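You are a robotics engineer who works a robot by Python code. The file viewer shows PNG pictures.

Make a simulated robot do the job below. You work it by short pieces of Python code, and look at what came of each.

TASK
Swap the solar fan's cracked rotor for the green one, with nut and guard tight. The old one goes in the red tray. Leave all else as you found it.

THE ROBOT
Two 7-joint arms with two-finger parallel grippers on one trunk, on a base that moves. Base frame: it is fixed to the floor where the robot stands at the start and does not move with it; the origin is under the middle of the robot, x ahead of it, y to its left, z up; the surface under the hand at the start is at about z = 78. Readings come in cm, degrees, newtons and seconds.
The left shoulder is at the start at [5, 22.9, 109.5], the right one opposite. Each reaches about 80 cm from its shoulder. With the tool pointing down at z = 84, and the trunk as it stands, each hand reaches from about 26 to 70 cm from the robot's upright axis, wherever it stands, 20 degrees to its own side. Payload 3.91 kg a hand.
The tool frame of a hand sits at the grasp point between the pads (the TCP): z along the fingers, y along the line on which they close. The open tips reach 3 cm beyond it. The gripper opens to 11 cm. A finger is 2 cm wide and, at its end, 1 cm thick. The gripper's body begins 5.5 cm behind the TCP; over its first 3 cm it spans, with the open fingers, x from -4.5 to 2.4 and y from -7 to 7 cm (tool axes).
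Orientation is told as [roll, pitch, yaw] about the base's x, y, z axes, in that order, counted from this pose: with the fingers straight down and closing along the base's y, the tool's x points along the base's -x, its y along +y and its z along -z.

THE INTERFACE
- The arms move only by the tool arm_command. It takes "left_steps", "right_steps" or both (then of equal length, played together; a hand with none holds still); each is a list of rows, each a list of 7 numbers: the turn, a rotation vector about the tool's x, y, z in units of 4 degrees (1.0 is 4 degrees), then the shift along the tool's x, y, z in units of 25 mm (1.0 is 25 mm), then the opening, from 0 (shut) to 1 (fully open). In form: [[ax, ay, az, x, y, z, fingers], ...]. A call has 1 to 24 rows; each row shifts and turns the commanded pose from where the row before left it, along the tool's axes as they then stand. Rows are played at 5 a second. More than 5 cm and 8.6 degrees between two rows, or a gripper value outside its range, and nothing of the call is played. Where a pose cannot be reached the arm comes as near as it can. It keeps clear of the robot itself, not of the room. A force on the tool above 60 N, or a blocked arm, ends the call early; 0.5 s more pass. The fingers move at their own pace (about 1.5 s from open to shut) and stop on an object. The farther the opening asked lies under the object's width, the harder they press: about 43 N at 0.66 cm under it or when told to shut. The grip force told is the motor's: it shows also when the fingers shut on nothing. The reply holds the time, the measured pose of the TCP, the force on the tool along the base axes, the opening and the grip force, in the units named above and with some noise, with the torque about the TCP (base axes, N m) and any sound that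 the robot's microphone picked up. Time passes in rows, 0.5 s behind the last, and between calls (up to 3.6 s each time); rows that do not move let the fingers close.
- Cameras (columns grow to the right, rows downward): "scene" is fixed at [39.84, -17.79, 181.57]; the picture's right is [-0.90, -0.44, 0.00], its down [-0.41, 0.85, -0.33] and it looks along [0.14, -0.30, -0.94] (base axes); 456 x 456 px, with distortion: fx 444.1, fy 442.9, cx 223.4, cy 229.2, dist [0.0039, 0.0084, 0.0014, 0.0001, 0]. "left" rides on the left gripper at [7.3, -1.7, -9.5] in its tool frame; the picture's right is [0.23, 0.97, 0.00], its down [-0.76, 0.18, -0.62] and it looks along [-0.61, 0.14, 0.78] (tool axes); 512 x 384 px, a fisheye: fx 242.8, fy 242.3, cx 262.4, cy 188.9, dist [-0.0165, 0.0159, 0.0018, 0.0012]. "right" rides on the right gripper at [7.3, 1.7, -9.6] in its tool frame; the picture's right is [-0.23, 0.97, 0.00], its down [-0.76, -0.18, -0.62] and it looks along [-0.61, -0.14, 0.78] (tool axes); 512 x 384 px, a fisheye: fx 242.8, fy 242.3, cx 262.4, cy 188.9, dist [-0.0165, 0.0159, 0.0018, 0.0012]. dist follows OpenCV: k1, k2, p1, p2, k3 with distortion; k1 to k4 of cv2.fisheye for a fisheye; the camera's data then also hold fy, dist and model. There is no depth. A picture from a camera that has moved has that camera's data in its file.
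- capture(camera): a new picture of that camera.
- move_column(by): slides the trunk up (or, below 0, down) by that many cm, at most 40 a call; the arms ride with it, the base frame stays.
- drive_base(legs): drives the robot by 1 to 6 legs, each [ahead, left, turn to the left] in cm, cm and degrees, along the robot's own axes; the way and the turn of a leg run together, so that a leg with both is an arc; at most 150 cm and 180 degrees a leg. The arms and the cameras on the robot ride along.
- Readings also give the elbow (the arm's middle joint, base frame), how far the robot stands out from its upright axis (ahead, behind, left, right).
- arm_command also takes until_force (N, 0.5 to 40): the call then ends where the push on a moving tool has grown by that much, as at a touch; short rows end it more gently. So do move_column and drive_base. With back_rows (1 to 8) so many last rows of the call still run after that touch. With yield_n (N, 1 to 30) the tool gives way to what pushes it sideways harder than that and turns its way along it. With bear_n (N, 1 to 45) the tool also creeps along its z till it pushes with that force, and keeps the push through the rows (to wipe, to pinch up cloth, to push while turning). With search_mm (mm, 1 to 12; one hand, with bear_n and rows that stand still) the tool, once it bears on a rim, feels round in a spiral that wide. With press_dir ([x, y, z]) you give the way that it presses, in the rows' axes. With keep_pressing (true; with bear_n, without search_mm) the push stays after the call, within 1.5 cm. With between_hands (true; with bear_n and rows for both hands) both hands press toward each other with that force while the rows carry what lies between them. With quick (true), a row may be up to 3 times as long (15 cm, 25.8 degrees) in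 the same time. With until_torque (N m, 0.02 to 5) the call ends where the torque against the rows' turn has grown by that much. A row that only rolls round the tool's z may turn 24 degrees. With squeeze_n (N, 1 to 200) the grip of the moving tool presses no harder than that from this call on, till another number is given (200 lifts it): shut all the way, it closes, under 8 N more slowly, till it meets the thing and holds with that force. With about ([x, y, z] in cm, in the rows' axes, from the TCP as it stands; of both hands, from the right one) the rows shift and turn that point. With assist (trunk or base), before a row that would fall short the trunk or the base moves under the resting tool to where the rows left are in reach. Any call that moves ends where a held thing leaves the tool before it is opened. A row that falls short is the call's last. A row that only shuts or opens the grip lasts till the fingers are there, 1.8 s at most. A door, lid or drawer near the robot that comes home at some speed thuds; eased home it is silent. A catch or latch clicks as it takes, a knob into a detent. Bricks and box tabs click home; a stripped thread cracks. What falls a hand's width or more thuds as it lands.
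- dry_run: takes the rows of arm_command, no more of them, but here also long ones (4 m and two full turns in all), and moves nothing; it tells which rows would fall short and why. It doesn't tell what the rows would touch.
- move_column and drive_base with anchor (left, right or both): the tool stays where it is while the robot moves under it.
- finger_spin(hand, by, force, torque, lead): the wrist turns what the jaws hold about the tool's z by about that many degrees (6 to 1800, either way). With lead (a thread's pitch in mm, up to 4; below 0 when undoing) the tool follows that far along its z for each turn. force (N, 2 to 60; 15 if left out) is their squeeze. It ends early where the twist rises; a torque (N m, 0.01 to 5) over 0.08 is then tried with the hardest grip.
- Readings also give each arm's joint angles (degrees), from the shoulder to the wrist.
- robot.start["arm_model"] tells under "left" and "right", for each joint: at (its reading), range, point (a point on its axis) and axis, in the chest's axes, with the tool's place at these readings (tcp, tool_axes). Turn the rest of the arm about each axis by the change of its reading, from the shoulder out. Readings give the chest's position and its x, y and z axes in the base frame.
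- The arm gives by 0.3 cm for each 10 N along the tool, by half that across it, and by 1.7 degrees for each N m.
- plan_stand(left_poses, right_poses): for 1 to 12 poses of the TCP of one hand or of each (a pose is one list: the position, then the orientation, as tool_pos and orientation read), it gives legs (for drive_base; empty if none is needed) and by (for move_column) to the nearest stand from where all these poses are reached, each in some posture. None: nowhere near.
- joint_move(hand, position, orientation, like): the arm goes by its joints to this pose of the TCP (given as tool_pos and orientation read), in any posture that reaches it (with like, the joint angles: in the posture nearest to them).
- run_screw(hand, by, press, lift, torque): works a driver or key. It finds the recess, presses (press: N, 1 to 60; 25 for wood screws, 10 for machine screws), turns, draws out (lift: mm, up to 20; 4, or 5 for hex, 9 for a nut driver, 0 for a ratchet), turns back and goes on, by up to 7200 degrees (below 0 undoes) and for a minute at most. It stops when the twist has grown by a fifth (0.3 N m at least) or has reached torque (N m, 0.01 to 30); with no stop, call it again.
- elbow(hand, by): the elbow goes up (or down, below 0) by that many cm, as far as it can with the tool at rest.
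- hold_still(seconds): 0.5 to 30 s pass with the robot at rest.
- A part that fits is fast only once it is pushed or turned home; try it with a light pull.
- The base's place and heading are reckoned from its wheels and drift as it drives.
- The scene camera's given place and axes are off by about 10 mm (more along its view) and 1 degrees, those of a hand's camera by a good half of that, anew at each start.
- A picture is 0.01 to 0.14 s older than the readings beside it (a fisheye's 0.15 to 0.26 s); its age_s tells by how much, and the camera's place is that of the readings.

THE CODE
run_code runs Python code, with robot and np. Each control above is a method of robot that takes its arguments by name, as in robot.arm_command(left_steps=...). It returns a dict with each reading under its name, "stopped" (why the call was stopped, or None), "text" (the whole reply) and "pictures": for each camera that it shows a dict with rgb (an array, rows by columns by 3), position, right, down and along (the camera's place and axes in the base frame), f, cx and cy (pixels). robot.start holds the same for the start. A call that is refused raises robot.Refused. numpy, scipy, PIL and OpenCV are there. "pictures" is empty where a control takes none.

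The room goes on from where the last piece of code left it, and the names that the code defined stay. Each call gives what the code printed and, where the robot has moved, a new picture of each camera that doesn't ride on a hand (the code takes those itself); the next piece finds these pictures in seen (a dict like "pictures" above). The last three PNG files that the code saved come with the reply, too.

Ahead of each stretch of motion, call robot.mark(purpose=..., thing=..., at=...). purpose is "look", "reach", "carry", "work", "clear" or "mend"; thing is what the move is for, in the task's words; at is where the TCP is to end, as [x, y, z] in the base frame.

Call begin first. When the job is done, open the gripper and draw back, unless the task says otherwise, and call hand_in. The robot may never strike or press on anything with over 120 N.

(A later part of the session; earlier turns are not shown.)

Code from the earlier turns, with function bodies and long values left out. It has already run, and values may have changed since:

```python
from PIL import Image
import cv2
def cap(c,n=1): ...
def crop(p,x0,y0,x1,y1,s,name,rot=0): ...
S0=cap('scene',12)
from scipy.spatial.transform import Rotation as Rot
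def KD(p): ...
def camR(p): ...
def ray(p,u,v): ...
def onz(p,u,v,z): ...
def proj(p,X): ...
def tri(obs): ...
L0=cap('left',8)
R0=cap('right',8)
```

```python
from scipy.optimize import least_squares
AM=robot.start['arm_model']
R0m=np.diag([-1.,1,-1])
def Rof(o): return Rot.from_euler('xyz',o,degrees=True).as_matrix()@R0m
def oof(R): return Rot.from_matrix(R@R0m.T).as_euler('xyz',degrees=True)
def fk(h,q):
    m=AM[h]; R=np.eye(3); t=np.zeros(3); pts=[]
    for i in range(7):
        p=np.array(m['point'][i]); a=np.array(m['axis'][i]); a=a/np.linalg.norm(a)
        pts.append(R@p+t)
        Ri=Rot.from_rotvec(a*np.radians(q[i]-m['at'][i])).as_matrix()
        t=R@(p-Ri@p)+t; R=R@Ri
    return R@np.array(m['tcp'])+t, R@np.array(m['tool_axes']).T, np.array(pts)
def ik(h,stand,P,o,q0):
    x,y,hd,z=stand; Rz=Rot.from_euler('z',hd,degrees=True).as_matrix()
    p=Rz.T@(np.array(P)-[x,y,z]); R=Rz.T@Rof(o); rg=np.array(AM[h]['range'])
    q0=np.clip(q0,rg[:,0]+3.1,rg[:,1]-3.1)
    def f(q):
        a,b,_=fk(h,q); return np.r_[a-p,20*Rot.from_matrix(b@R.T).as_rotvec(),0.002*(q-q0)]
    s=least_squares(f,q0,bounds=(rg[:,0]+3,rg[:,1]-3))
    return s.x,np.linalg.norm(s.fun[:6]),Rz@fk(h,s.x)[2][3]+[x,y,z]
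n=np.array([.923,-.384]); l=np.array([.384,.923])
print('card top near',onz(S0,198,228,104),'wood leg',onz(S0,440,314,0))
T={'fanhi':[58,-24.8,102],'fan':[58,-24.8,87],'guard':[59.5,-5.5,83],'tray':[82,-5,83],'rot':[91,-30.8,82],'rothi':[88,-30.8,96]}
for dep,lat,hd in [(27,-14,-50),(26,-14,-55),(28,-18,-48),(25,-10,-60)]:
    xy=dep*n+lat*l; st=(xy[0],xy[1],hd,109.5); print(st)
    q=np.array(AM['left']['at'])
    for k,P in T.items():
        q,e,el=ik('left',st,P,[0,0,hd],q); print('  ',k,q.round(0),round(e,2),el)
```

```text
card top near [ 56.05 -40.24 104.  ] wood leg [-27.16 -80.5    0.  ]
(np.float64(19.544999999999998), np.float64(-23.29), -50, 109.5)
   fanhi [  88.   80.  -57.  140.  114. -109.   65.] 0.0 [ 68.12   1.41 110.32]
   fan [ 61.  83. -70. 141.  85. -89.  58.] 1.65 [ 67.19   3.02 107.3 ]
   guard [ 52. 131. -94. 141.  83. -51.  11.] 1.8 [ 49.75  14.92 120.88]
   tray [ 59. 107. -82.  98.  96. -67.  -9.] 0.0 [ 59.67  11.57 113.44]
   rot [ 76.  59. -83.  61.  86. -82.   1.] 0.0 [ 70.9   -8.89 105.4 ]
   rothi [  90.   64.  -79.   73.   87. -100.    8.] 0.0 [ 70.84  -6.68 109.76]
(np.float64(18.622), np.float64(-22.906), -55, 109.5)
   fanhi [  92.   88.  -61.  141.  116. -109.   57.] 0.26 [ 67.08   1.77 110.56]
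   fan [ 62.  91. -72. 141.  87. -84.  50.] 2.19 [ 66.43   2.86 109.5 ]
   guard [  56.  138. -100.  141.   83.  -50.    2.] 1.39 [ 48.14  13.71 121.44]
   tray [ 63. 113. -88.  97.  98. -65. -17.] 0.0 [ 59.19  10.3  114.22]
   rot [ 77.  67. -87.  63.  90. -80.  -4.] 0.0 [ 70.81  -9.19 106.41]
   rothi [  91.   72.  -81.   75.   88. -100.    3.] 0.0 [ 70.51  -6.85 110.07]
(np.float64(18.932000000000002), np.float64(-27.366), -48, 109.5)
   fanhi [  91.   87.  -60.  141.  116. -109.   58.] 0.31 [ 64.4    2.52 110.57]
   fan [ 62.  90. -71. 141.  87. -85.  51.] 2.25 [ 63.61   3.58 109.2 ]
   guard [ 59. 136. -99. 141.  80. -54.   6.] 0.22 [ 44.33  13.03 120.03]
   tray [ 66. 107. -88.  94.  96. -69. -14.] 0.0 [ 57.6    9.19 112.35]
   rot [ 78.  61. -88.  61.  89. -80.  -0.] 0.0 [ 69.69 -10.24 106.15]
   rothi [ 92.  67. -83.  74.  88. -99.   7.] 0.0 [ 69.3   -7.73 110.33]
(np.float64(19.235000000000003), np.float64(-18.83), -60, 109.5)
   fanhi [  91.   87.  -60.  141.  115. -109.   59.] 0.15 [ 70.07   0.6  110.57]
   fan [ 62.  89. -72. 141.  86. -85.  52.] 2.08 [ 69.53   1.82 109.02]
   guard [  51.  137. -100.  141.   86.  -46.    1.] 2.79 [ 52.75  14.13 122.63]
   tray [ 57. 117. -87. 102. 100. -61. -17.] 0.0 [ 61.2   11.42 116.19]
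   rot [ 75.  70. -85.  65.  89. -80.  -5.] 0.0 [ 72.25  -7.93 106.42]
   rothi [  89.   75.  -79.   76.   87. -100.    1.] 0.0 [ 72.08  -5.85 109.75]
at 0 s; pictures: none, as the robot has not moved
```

```python
for e in (2,20,30,40,50,60,120,130,135,140,144):
    q=np.array(AM['left']['at']); q[3]=e; pts=fk('left',q)[2]; print(e,np.linalg.norm(pts[5]-pts[1]).round(1),end='; ')
print()
T={'fanhi':[58,-24.8,101],'fan':[58,-24.8,87],'fank':[58,-24.8,93],'guard':[59.5,-5.5,83],'guardhi':[59.5,-5.5,95],'tray':[82,-5,83],'rot':[91,-30.8,82],'rothi':[88,-30.8,94]}
for dep,lat,hd in [(27,-26,-42),(25,-24,-48),(28,-32,-42),(25,-30,-50),(30,-28,-35)]:
    xy=dep*n+lat*l; st=(xy[0],xy[1],hd,109.5); print(np.array(st))
    q=np.array(AM['left']['at'])
    for k,P in T.items():
        q,e,el=ik('left',st,P,[0,0,-20],q); print('  ',k,q.round(0),round(e,2),el)
```

```text
2 61.1; 20 60.8; 30 60.0; 40 58.7; 50 57.0; 60 54.8; 120 34.0; 130 29.4; 135 27.1; 140 24.6; 144 22.7; 
[ 14.94 -34.37 -42.   109.5 ]
   fanhi [  94.   96.  -68.  136.  109. -108.   65.] 0.0 [ 53.72   3.28 110.18]
   fan [ 78. 100. -88. 140.  84. -82.  63.] 0.0 [ 52.28   4.4  110.24]
   fank [ 85. 100. -79. 140.  95. -93.  62.] 0.0 [ 52.    4.6 110.2]
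   guard [  80.  132. -102.  127.   83.  -70.   18.] 0.0 [ 36.07  10.16 112.45]
   guardhi [ 80. 137. -77. 129. 100. -90.  15.] 0.0 [ 33.79  10.08 113.8 ]
   tray [ 71.  95. -88.  74.  96. -74.  -0.] 0.0 [ 54.1    2.97 109.88]
   rot [ 80.  52. -90.  41.  91. -80.  11.] 0.0 [ 64.64 -17.21 105.91]
   rothi [ 93.  60. -88.  59.  89. -95.  21.] 0.0 [ 64.02 -12.85 110.46]
[ 13.86 -31.75 -48.   109.5 ]
   fanhi [  96.  100.  -69.  136.  109. -109.   67.] 0.0 [ 54.62   3.29 109.84]
   fan [ 81. 104. -91. 140.  84. -82.  64.] 0.0 [ 53.08   4.54 110.33]
   fank [ 88. 105. -82. 141.  95. -93.  64.] 0.0 [ 52.81   4.74 110.04]
   guard [  83.  138. -104.  128.   82.  -72.   19.] 0.0 [ 36.17  10.78 111.71]
   guardhi [ 81. 142. -78. 130. 100. -90.  16.] 0.0 [ 34.14  10.64 113.72]
   tray [ 74. 101. -93.  76.  98. -73.   1.] 0.0 [ 54.44   3.42 110.55]
   rot [ 81.  58. -93.  42.  95. -79.  12.] 0.0 [ 64.96 -16.8  106.47]
   rothi [ 95.  66. -90.  60.  90. -94.  22.] 0.0 [ 64.3  -12.45 110.71]
[ 13.56 -40.29 -42.   109.5 ]
   fanhi [  99.  108.  -73.  134.  107. -111.   51.] 0.0 [ 47.06   0.87 108.84]
   fan [ 88. 113. -97. 138.  84. -84.  48.] 0.0 [ 44.79   1.96 109.57]
   fank [ 93. 113. -86. 138.  94. -95.  47.] 0.0 [ 44.7    2.   109.08]
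   guard [  90.  137. -105.  118.   83.  -77.    4.] 0.0 [ 32.01   4.44 108.99]
   guardhi [ 86. 138. -80. 119.  96. -95.   3.] 0.0 [ 31.25   4.38 111.19]
   tray [ 77.  95. -95.  62. 100. -75. -12.] 0.0 [ 52.94  -3.13 109.47]
   rot [ 82.  55. -95.  37.  97. -79.   3.] 0.0 [ 63.05 -21.22 106.52]
   rothi [ 97.  65. -93.  56.  91. -94.  13.] 0.0 [ 61.81 -16.17 111.06]
[ 11.56 -37.29 -50.   109.5 ]
   fanhi [ 100.  115.  -72.  133.  106. -112.   51.] 0.0 [ 47.37   0.75 108.25]
   fan [ 91. 120. -99. 137.  84. -85.  48.] 0.0 [ 44.79   2.05 108.88]
   fank [ 95. 120. -87. 137.  94. -97.  48.] 0.0 [ 44.86   2.   108.43]
   guard [  90.  144. -105.  117.   83.  -77.    4.] 0.0 [ 32.09   4.66 108.98]
   guardhi [  99.  144.  -82.  119.   90. -105.    4.] 0.0 [ 32.29   4.47 106.03]
   tray [  96.  103. -109.   61.   96.  -77.  -12.] 0.0 [ 52.68  -2.97 108.34]
   rot [  85.   62. -106.   34.  106.  -77.    1.] 0.0 [ 62.99 -21.97 107.44]
   rothi [ 103.   72. -102.   55.   93.  -92.   12.] 0.0 [ 61.65 -16.4  111.67]
[ 16.94 -37.36 -35.   109.5 ]
   fanhi [  91.   91.  -65.  137.  109. -107.   64.] 0.0 [ 52.99   3.23 110.36]
   fan [ 75.  95. -84. 141.  83. -83.  61.] 0.0 [ 51.52   4.3  109.86]
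   fank [ 82.  95. -76. 141.  95. -93.  61.] 0.0 [ 51.3    4.44 110.11]
   guard [  76.  126. -100.  127.   84.  -69.   16.] 0.0 [ 35.83   9.34 113.1 ]
   guardhi [ 78. 131. -75. 128. 100. -90.  13.] 0.0 [ 33.32   9.27 113.92]
   tray [ 70.  89. -84.  74.  94. -76.  -1.] 0.0 [ 53.76   2.64 108.91]
   rot [ 79.  47. -86.  43.  88. -82.  11.] 0.0 [ 64.64 -17.02 105.35]
   rothi [ 91.  55. -84.  60.  87. -96.  21.] 0.0 [ 64.03 -12.91 110.02]
at 0 s; pictures: none, as the robot has not moved
```

```python
def leg_to(cur,tgt):
    th=np.radians(tgt[2]-cur[2]); c,s=np.cos(np.radians(cur[2])),np.sin(np.radians(cur[2]))
    d=np.array([[c,s],[-s,c]])@(np.array(tgt[:2])-cur[:2])
    V=np.eye(2) if abs(th)<1e-6 else np.array([[np.sin(th),-(1-np.cos(th))],[1-np.cos(th),np.sin(th)]])/th
    v=np.linalg.solve(V,d); return [float(v[0]),float(v[1]),float(np.degrees(th))]
robot.mark(purpose='reach',thing='guard',at=[58,-24.8,93])
r=robot.drive_base(legs=[leg_to(np.array([0,0,0.]),[8,-12,-10])])
print(r['text']); last=r
L1=cap('left',6)
crop(L1,0,0,512,384,2.5,'a.png')
```

```text
time: 1.8
left_tool_pos: [55.46, -23.05, 105.02]
left_orientation: [0.0, 0.0, -10.1]
left_wrist_force: [-0.4, -0.3, 0.1]
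left_torque: [-0.05, 0.0, 0.0]
left_grip_width: 11.02
left_gripper_force: 0.0
left_joint angles: [92.1, 1.0, -63.8, 68.8, 82.0, -115.2, 66.5]
left_elbow: [47.2, 2.91, 111.34]
right_tool_pos: [36.47, -61.13, 105.06]
right_orientation: [0.0, 0.1, -10.2]
right_wrist_force: [-0.3, 0.0, -0.5]
right_torque: [-0.03, 0.02, 0.0]
right_grip_width: 10.99
right_gripper_force: 0.1
right_joint angles: [-3.9, 112.1, 14.2, 104.8, 113.9, -93.4, 19.0]
right_elbow: [6.6, -64.18, 121.47]
trunk travel left (down, up): [-31.5, 18.8]
robot x, y, heading: [8.18, -11.87, -10.1]
stands out: [53.1, 29.5, 29.5, 58.2]
chest position: [8.01, -12.0, 109.49]
chest axes: [[0.9844, -0.1757, 0.0005], [0.1757, 0.9844, -0.0006], [-0.0003, 0.0007, 1.0]]
at 2 s; pictures: scene, a.png
```

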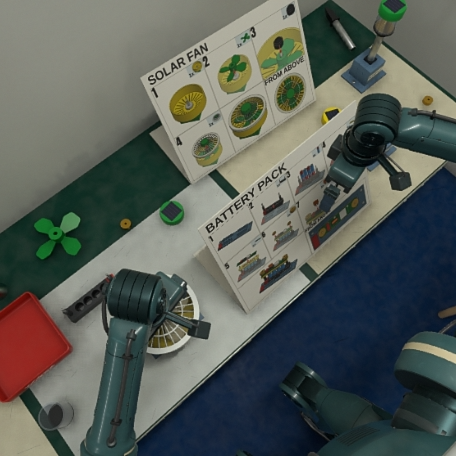

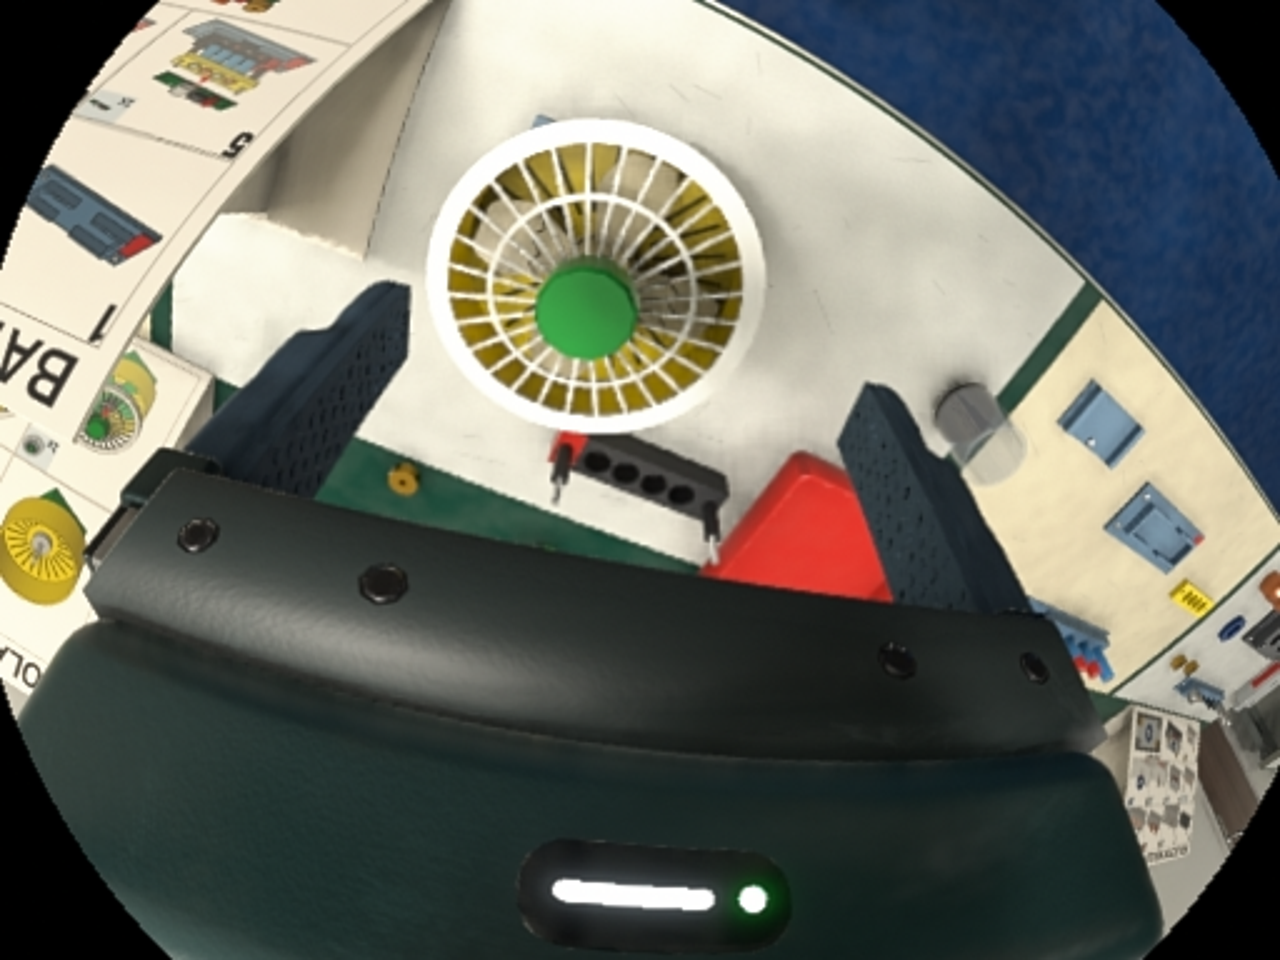

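```python
R1=cap('right',3)
crop(L1,160,35,320,185,8,'a.png')
crop(L1,0,120,100,260,8,'b.png',150)
crop(R1,0,0,512,384,2,'c.png')
print('knob',tri([(S0,105+52.3-.5,260+50.0-.5),(L0,79.5,146),(L1,233,125.5)]),tri([(L0,79.5,146),(L1,233,125.5)]))
```

```text
knob (array([ 58.27, -25.33,  91.05]), [0.65, 0.2, 0.66]) (array([ 58.8 , -26.1 ,  90.13]), [0.11, 0.11])
at 2 s; pictures: a.png, b.png, c.png
```

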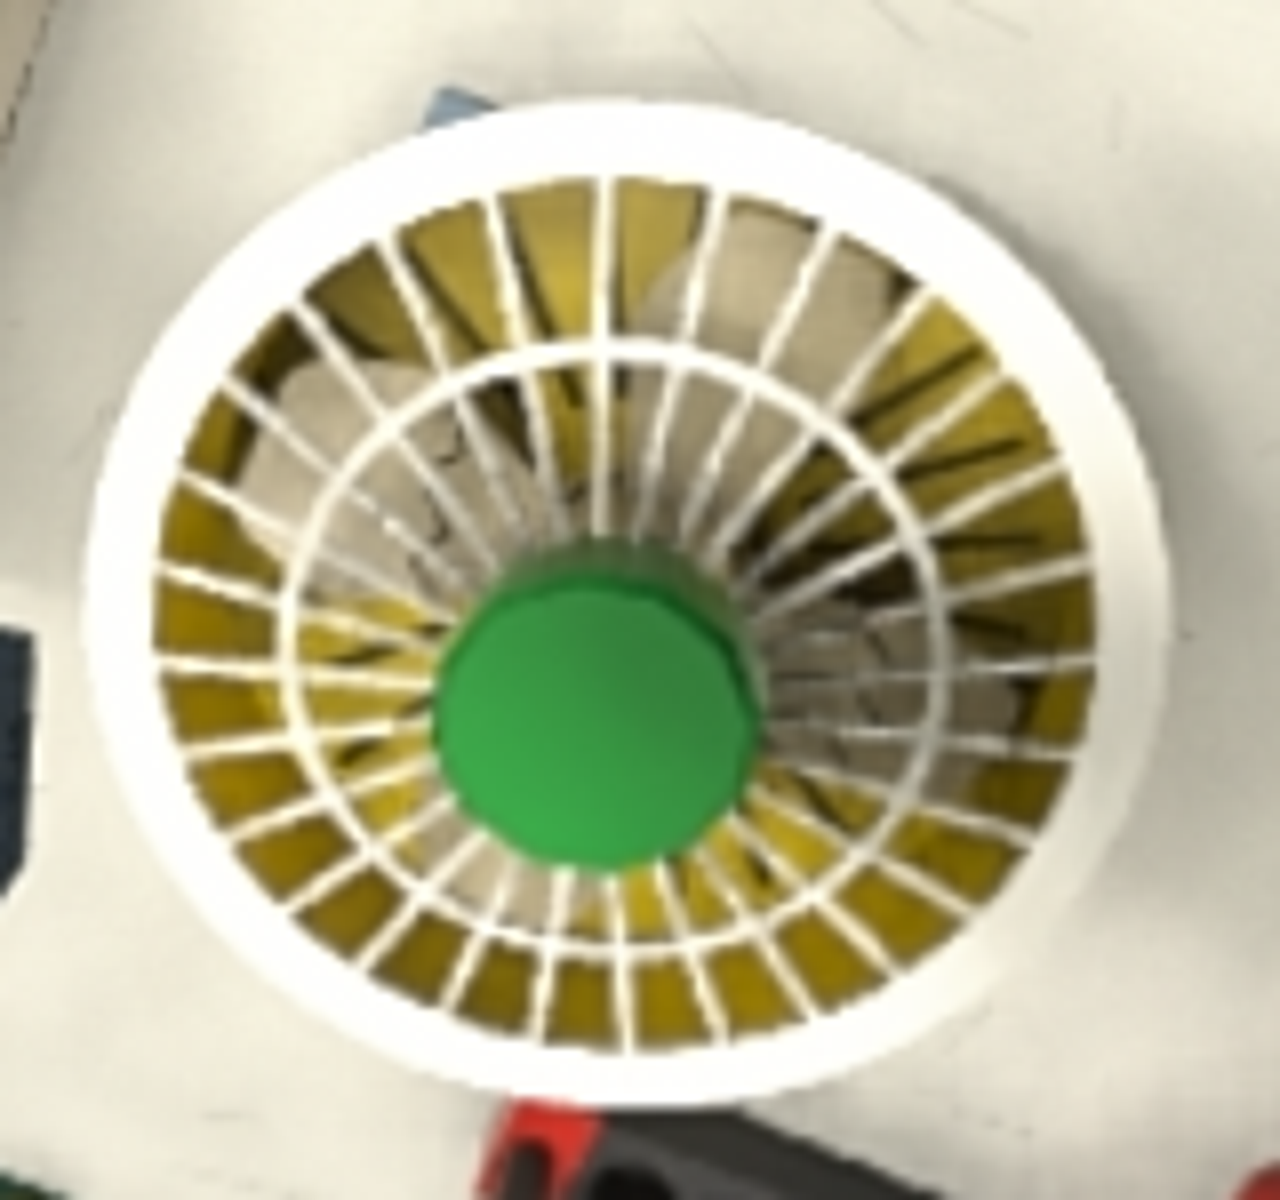

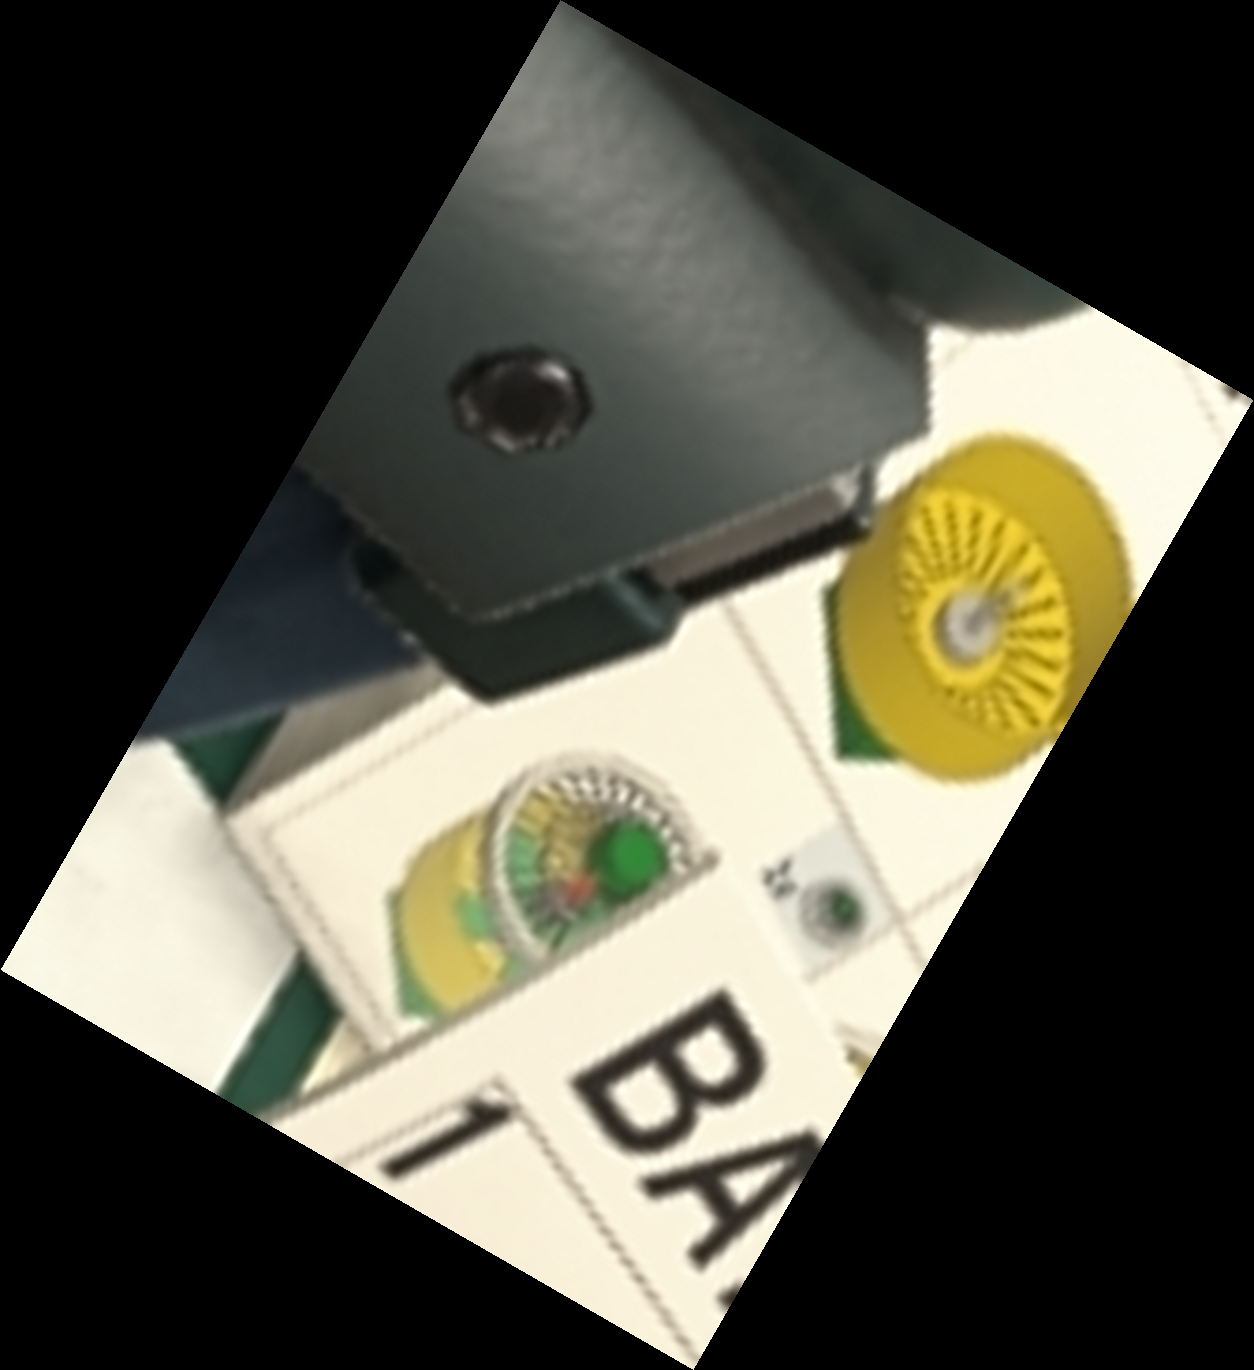

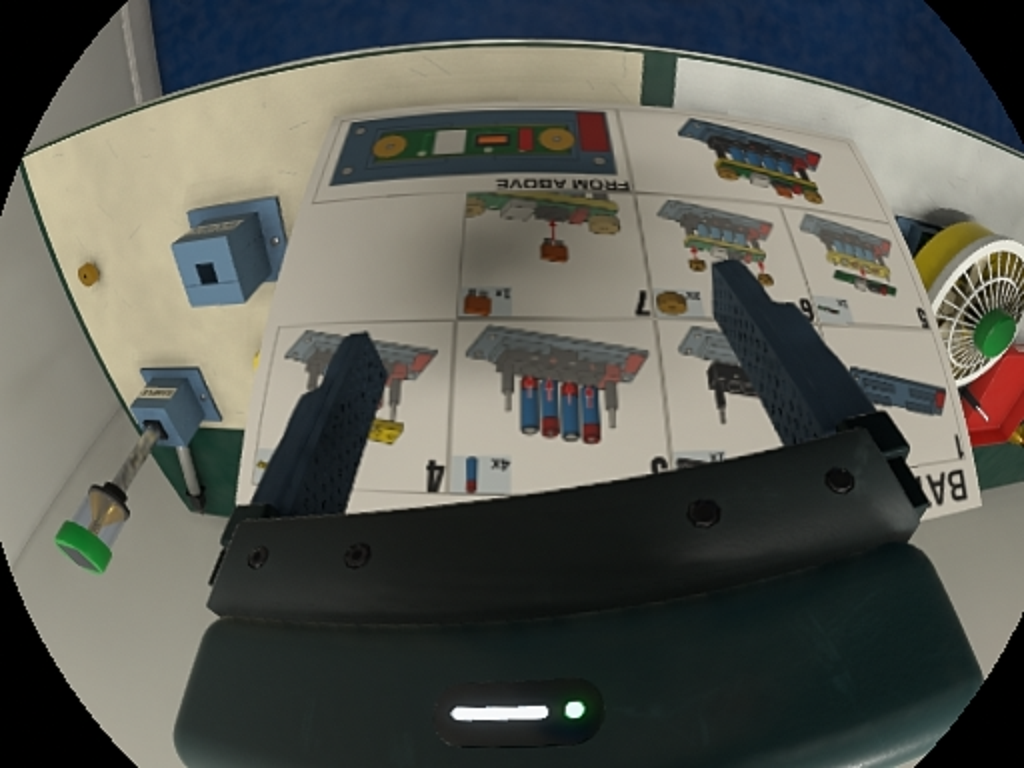

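```python
robot.mark(purpose='reach',thing='guard',at=[58.8,-26.1,92])
r=robot.drive_base(legs=[leg_to(np.array([8,-12,-10.1]),[14.5,-43.5,-38])],anchor='left')
print(r['text']); last=r
L2=cap('left',6)
crop(L2,0,0,512,384,2.5,'a.png')
```

```text
time: 8.9
left_tool_pos: [55.63, -23.43, 105.08]
left_orientation: [0.0, 0.0, -10.9]
left_wrist_force: [0.4, -0.1, -0.8]
left_torque: [-0.02, 0.02, -0.01]
left_grip_width: 11.02
left_gripper_force: 0.0
left_joint angles: [90.1, 111.7, -54.8, 133.8, 116.0, -114.7, 55.8]
left_elbow: [43.35, 0.53, 110.56]
right_tool_pos: [15.76, -100.16, 105.02]
right_orientation: [0.1, 0.0, -38.8]
right_wrist_force: [-0.6, 0.1, -0.7]
right_torque: [0.02, 0.02, 0.02]
right_grip_width: 10.99
right_gripper_force: 0.0
right_joint angles: [-3.9, 112.1, 14.2, 104.8, 113.9, -93.4, 19.0]
right_elbow: [-11.71, -88.56, 121.35]
trunk travel left (down, up): [-31.5, 18.8]
robot x, y, heading: [14.53, -43.46, -38.6]
stands out: [41.1, 29.5, 58.9, 58.2]
chest position: [14.42, -43.39, 109.61]
chest axes: [[0.7798, -0.6261, -0.0002], [0.6261, 0.7798, 0.0001], [0.0001, -0.0002, 1.0]]
at 9 s; pictures: scene, a.png
```

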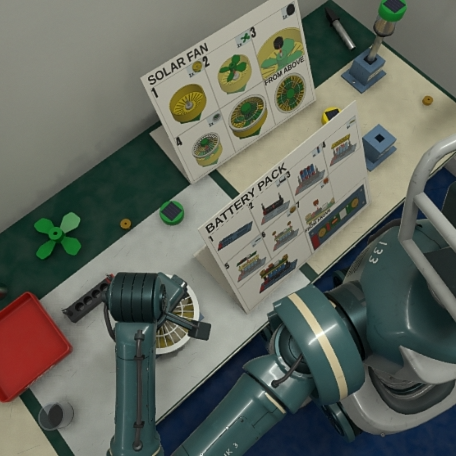

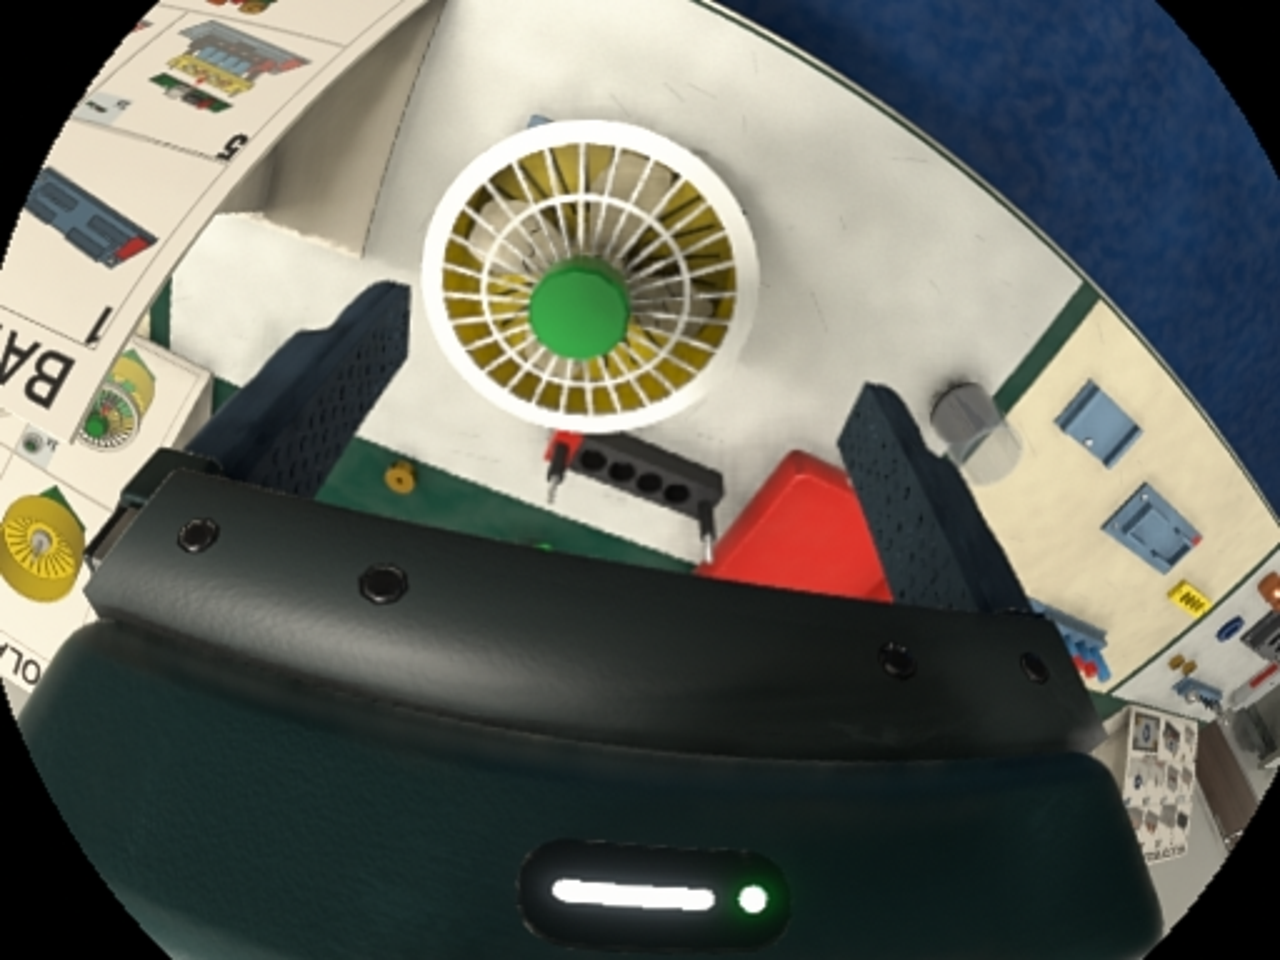

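```python
from PIL import ImageDraw
def top(p,c,z,half,name=None,px=1000,grid=1,marks=()):
    # picture: up=+x, left=+y
    s=np.linspace(half,-half,px); X,Y=np.meshgrid(c[0]+s,c[1]+s,indexing='ij')
    uv=proj(p,np.c_[X.ravel(),Y.ravel(),np.full(X.size,z)]).reshape(px,px,2).astype(np.float32)
    im=cv2.remap(p['rgb'],uv[...,0],uv[...,1],cv2.INTER_CUBIC)
    if name:
        I=Image.fromarray(im); d=ImageDraw.Draw(I); k=(px-1)/(2*half)
        for x in np.arange(np.ceil((c[0]-half)/grid)*grid,c[0]+half,grid):
            v=(c[0]+half-x)*k; d.line([0,v,25,v],fill=(255,0,255)); d.text((28,v-5),'%g'%x,fill=(255,0,255))
        for y in np.arange(np.ceil((c[1]-half)/grid)*grid,c[1]+half,grid):
            u=(c[1]+half-y)*k; d.line([u,0,u,25],fill=(255,0,255)); d.text((u-8,28),'%g'%y,fill=(255,0,255))
        for (x,y,rr) in marks:
            u=(c[1]+half-y)*k; v=(c[0]+half-x)*k; d.ellipse([u-rr*k,v-rr*k,u+rr*k,v+rr*k],outline=(255,0,0))
        I.save(name)
    return im
def zoom(p,x0,y0,x1,y1,s,name,pts=None):
    im=Image.fromarray(p['rgb']).crop((x0,y0,x1,y1)).resize((int((x1-x0)*s),int((y1-y0)*s)),Image.BICUBIC); d=ImageDraw.Draw(im)
    if pts is not None:
        for u,v in pts:
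            a,b=(u+.5-x0)*s,(v+.5-y0)*s; d.ellipse([a-2,b-2,a+2,b+2],fill=(255,0,0))
    im.save(name)
P=np.array(last['left_tool_pos']); Rt=Rof(last['left_orientation'])
print(Rt.T@(L2['position']-P), (Rt.T@camR(L2)).T.round(4).tolist())
tips=[P+Rt@np.array([x,y,z]) for x in(-1,1) for y in(-5.5,5.5) for z in (3,0)]
zoom(L2,100,90,200,200,10,'a.png',proj(L2,tips)); zoom(L2,310,135,410,245,10,'b.png',proj(L2,tips))
top(L2,[58.8,-26.8],90.1,4,'c.png')
```

```text
[ 7.1  -1.7  -9.35] [[0.2283, 0.9736, -0.0012], [-0.7599, 0.1774, -0.6253], [-0.6086, 0.1437, 0.7804]]
at 9 s; pictures: a.png, b.png, c.png
```

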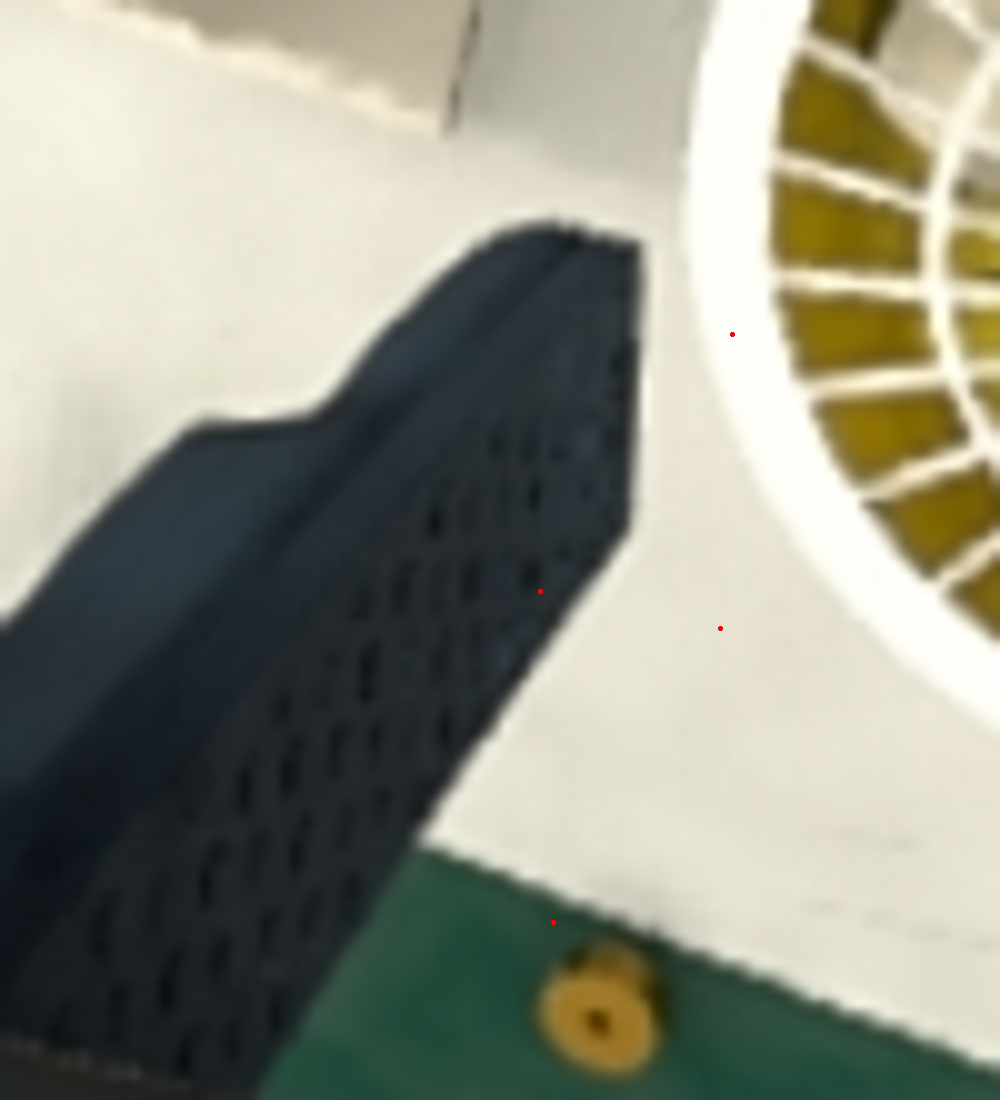

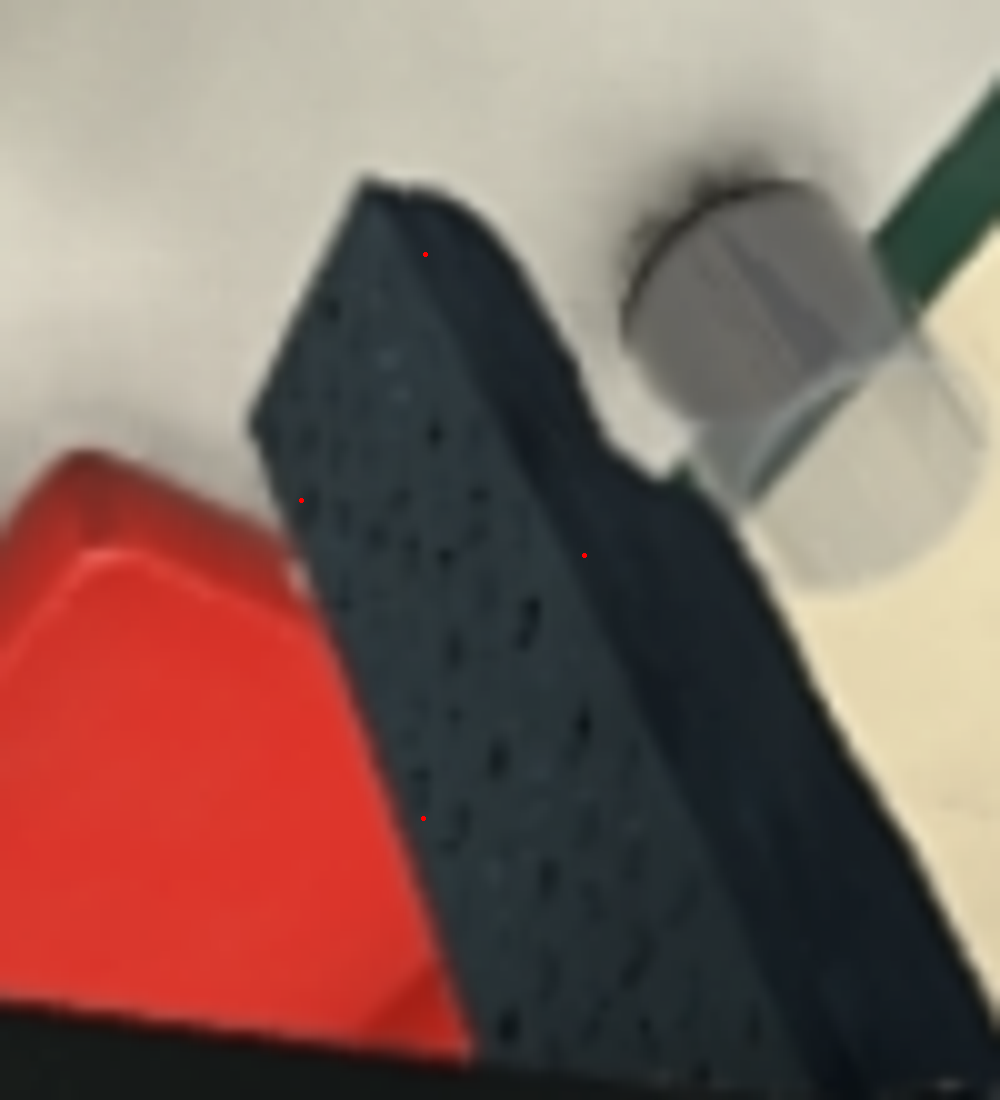

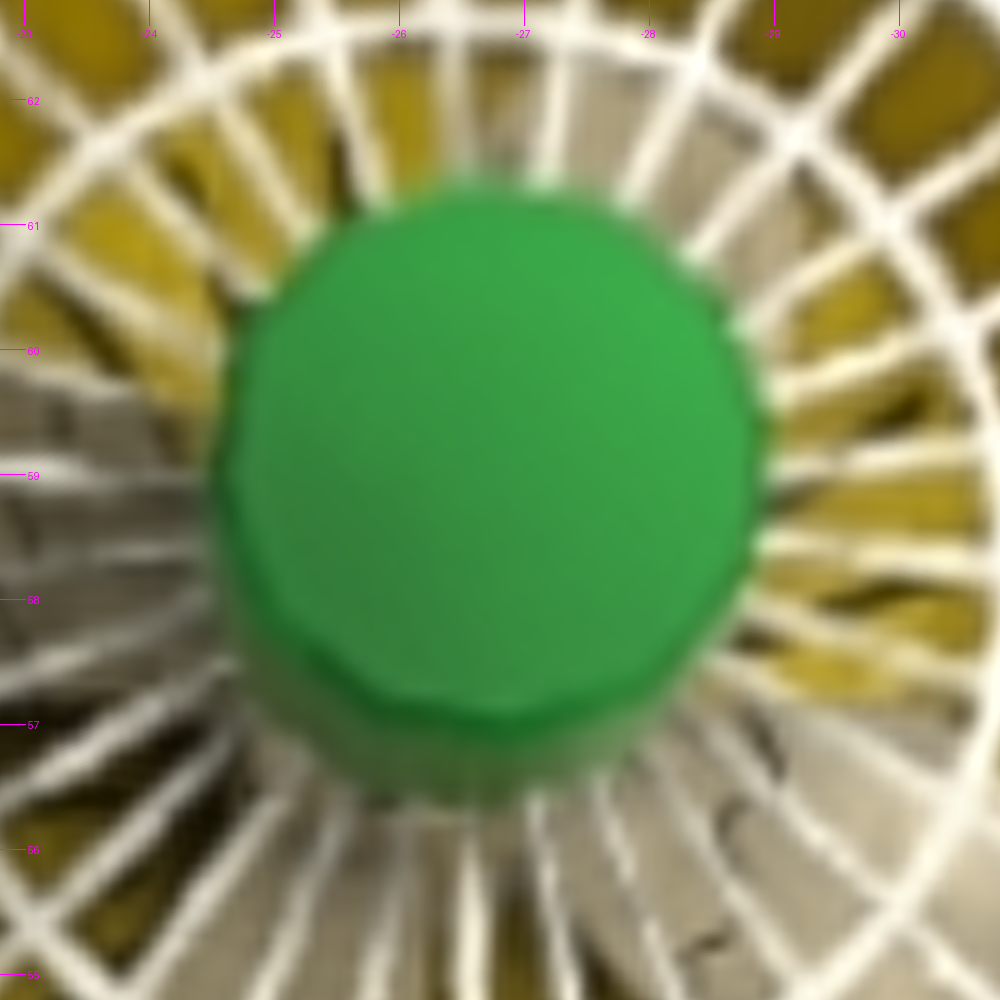

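```python
for i in range(3):
    p=robot.capture(camera='left')['pictures']['left']; print(p['position'],p['along'].tolist())
for p,rr in ((L0,robot.start),(L2,last)):
    P=np.array(rr['left_tool_pos']); Rt=Rof(rr['left_orientation']); print(Rt.T@(p['position']-P),(Rt.T@camR(p)).T.round(4).tolist())
TC0=np.array([7.3,-1.7,-9.55]); M=np.array([[0.2283,0.9736,0],[-0.7605,0.1783,-0.6245],[-0.608,0.1426,0.781]]).T
u,s,vt=np.linalg.svd(M); RC0=u@vt
def toolpose(p):
    Rt=camR(p)@RC0.T; return p['position']-Rt@TC0,Rt
def fix(p,c,pose=None):
    P,Rt=toolpose(p) if pose is None else pose
    Rc=Rt@Rot.from_rotvec(np.radians(c[3:6])).as_matrix()@RC0
    q=dict(p); q['position']=P+Rt@(TC0+c[:3]); q['right'],q['down'],q['along']=Rc.T; return q
def intool(p,c): return fix(p,c,(np.zeros(3),np.eye(3)))
FT=np.array([[1,-5.5,3],[-1,-5.5,3],[1,5.5,3],[-1,5.5,3.]]); FU=np.array([[163.7,113.7],[162.6,142.7],[346,152],[334.1,176.5]])
def f(c): return np.r_[(proj(intool(L2,c),FT)-FU).ravel()/0.5,c[:3]/.4,c[3:]/.5]
s=least_squares(f,np.zeros(6)); CAL=s.x; print(CAL,s.fun)
print(tri([(fix(L0,CAL),79.5,146),(fix(L1,CAL),233,125.5)]))
u,v=proj(L2,[59.2,-26.75,90.1])[0]; print(u,v,[onz(fix(L2,CAL),u,v,z) for z in (90,91)])
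```

```text
[ 48.34 -23.76 114.43] [0.6248, 0.026, -0.7804]
[ 48.34 -23.76 114.43] [0.6248, 0.026, -0.7804]
[ 48.34 -23.76 114.43] [0.6248, 0.026, -0.7804]
[ 7.33 -1.57 -9.65] [[0.2289, 0.9734, 0.0009], [-0.7613, 0.1796, -0.623], [-0.6066, 0.1419, 0.7822]]
[ 7.1  -1.7  -9.35] [[0.2283, 0.9736, -0.0012], [-0.7599, 0.1774, -0.6253], [-0.6086, 0.1437, 0.7804]]
[-0.6   0.58  0.17 -0.07 -0.4  -0.31] [ 0.07 -0.83  0.41  1.15  0.24 -1.03 -0.64  0.9  -1.49  1.44  0.42 -0.14
 -0.79 -0.62]
(array([ 59.8 , -25.59,  89.84]), [0.07, 0.07])
230.7268087586375 126.31355343965377 [array([ 60.09, -26.24,  90.  ]), array([ 59.63, -26.12,  91.  ])]
at 9 s; pictures: none, as the robot has not moved
```

```python
from scipy.interpolate import PchipInterpolator
ST={'P':(np.array(last['left_tool_pos'])+toolpose(L2)[0])/2,'R':Rof([0,0,-10.9]),'g':1.0}
def mkrows(poses,P=None,R=None):
    P=ST['P'].copy() if P is None else P; R=ST['R'].copy() if R is None else R; rows=[]
    for (p,Rn,g) in poses:
        rv=np.degrees(Rot.from_matrix(R.T@Rn).as_rotvec())/4; sh=R.T@(p-P)/2.5
        rows.append([float(a) for a in np.r_[rv,sh,np.clip(g,0,1)]]); P=p;R=Rn
    return rows
def path(wps,v=2.6,w=7.5,nmin=3):
    # wps: x,y,z,yaw,g ; eased, flowing path
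    o=oof(ST['R']); A=np.array([np.r_[ST['P'],o[2],ST['g'],o[0],o[1]]]+[np.r_[np.array(x,float),0,0][:7] for x in wps])
    d=np.maximum(np.linalg.norm(np.diff(A[:,:3],axis=0),axis=1)/v,np.abs(np.diff(A[:,3]))/w)+1e-3
    s=np.r_[0,np.cumsum(d)]; f=PchipInterpolator(s,A); N=max(nmin,int(np.ceil(s[-1]+1.4)))
    while True:
        wgt=np.ones(N); wgt[0]=wgt[-1]=.45
        if N>4: wgt[1]=wgt[-2]=.85
        B=f(np.cumsum(wgt)/wgt.sum()*s[-1]); D=np.diff(np.vstack([A[0],B]),axis=0)
        if np.abs(D[:,3]).max()<8.5 and np.linalg.norm(D[:,:3],axis=1).max()<4.8: break
        N+=1
    return [(b[:3],Rof([b[5],b[6],b[3]]),b[4]) for b in B]
def show(r):
    print('\n'.join(l for l in r['text'].split('\n') if not l.startswith(('right_','chest axes','stands','robot x','left_elbow','trunk'))))
def play(poses,quiet=False,**kw):
    global last
    for i in range(0,len(poses),24):
        ch=poses[i:i+24]; last=robot.arm_command(left_steps=mkrows(ch),**kw)
        ST['g']=ch[-1][2]
        if last['stopped'] or 'bear_n' in kw or 'yield_n' in kw:
            sync(); break
        ST['P'],ST['R']=ch[-1][0].copy(),ch[-1][1].copy()
    if not quiet: show(last)
    return last
def sync():
    ST['P']=np.array(last['left_tool_pos']); ST['R']=Rof(last['left_orientation'])
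def go(wps,v=2.6,w=7.5,nmin=3,still=0,**kw):
    ps=path(wps,v,w,nmin); return play(ps+[ps[-1]]*still,**kw)
ps=path([[60,-26.2,96,-101.5,.6]])
print(len(ps),robot.dry_run(left_steps=mkrows(ps))['text'])
play(ps)
r3=last; L3=cap('left',6); print(toolpose(L3)[0])
crop(L3,0,0,512,384,2.5,'a.png')
top(fix(L3,CAL),[60,-26.2],90,4,'c.png')
```

```text
14 every row is in reach
time: 12.2
left_tool_pos: [59.96, -26.23, 95.97]
left_orientation: [-0.1, 0.1, -101.5]
left_wrist_force: [0.7, -0.7, -0.3]
left_torque: [0.02, 0.01, 0.02]
left_grip_width: 6.75
left_gripper_force: 0.1
left_joint angles: [70.7, 110.3, -62.2, 133.1, 101.4, -92.6, -37.9]
left joints allow a turn about the tool's z of: [130.0, -210.0]
chest position: [14.43, -43.43, 109.59]
[ 59.87 -26.14  95.94]
at 12 s; pictures: scene, a.png, c.png
```

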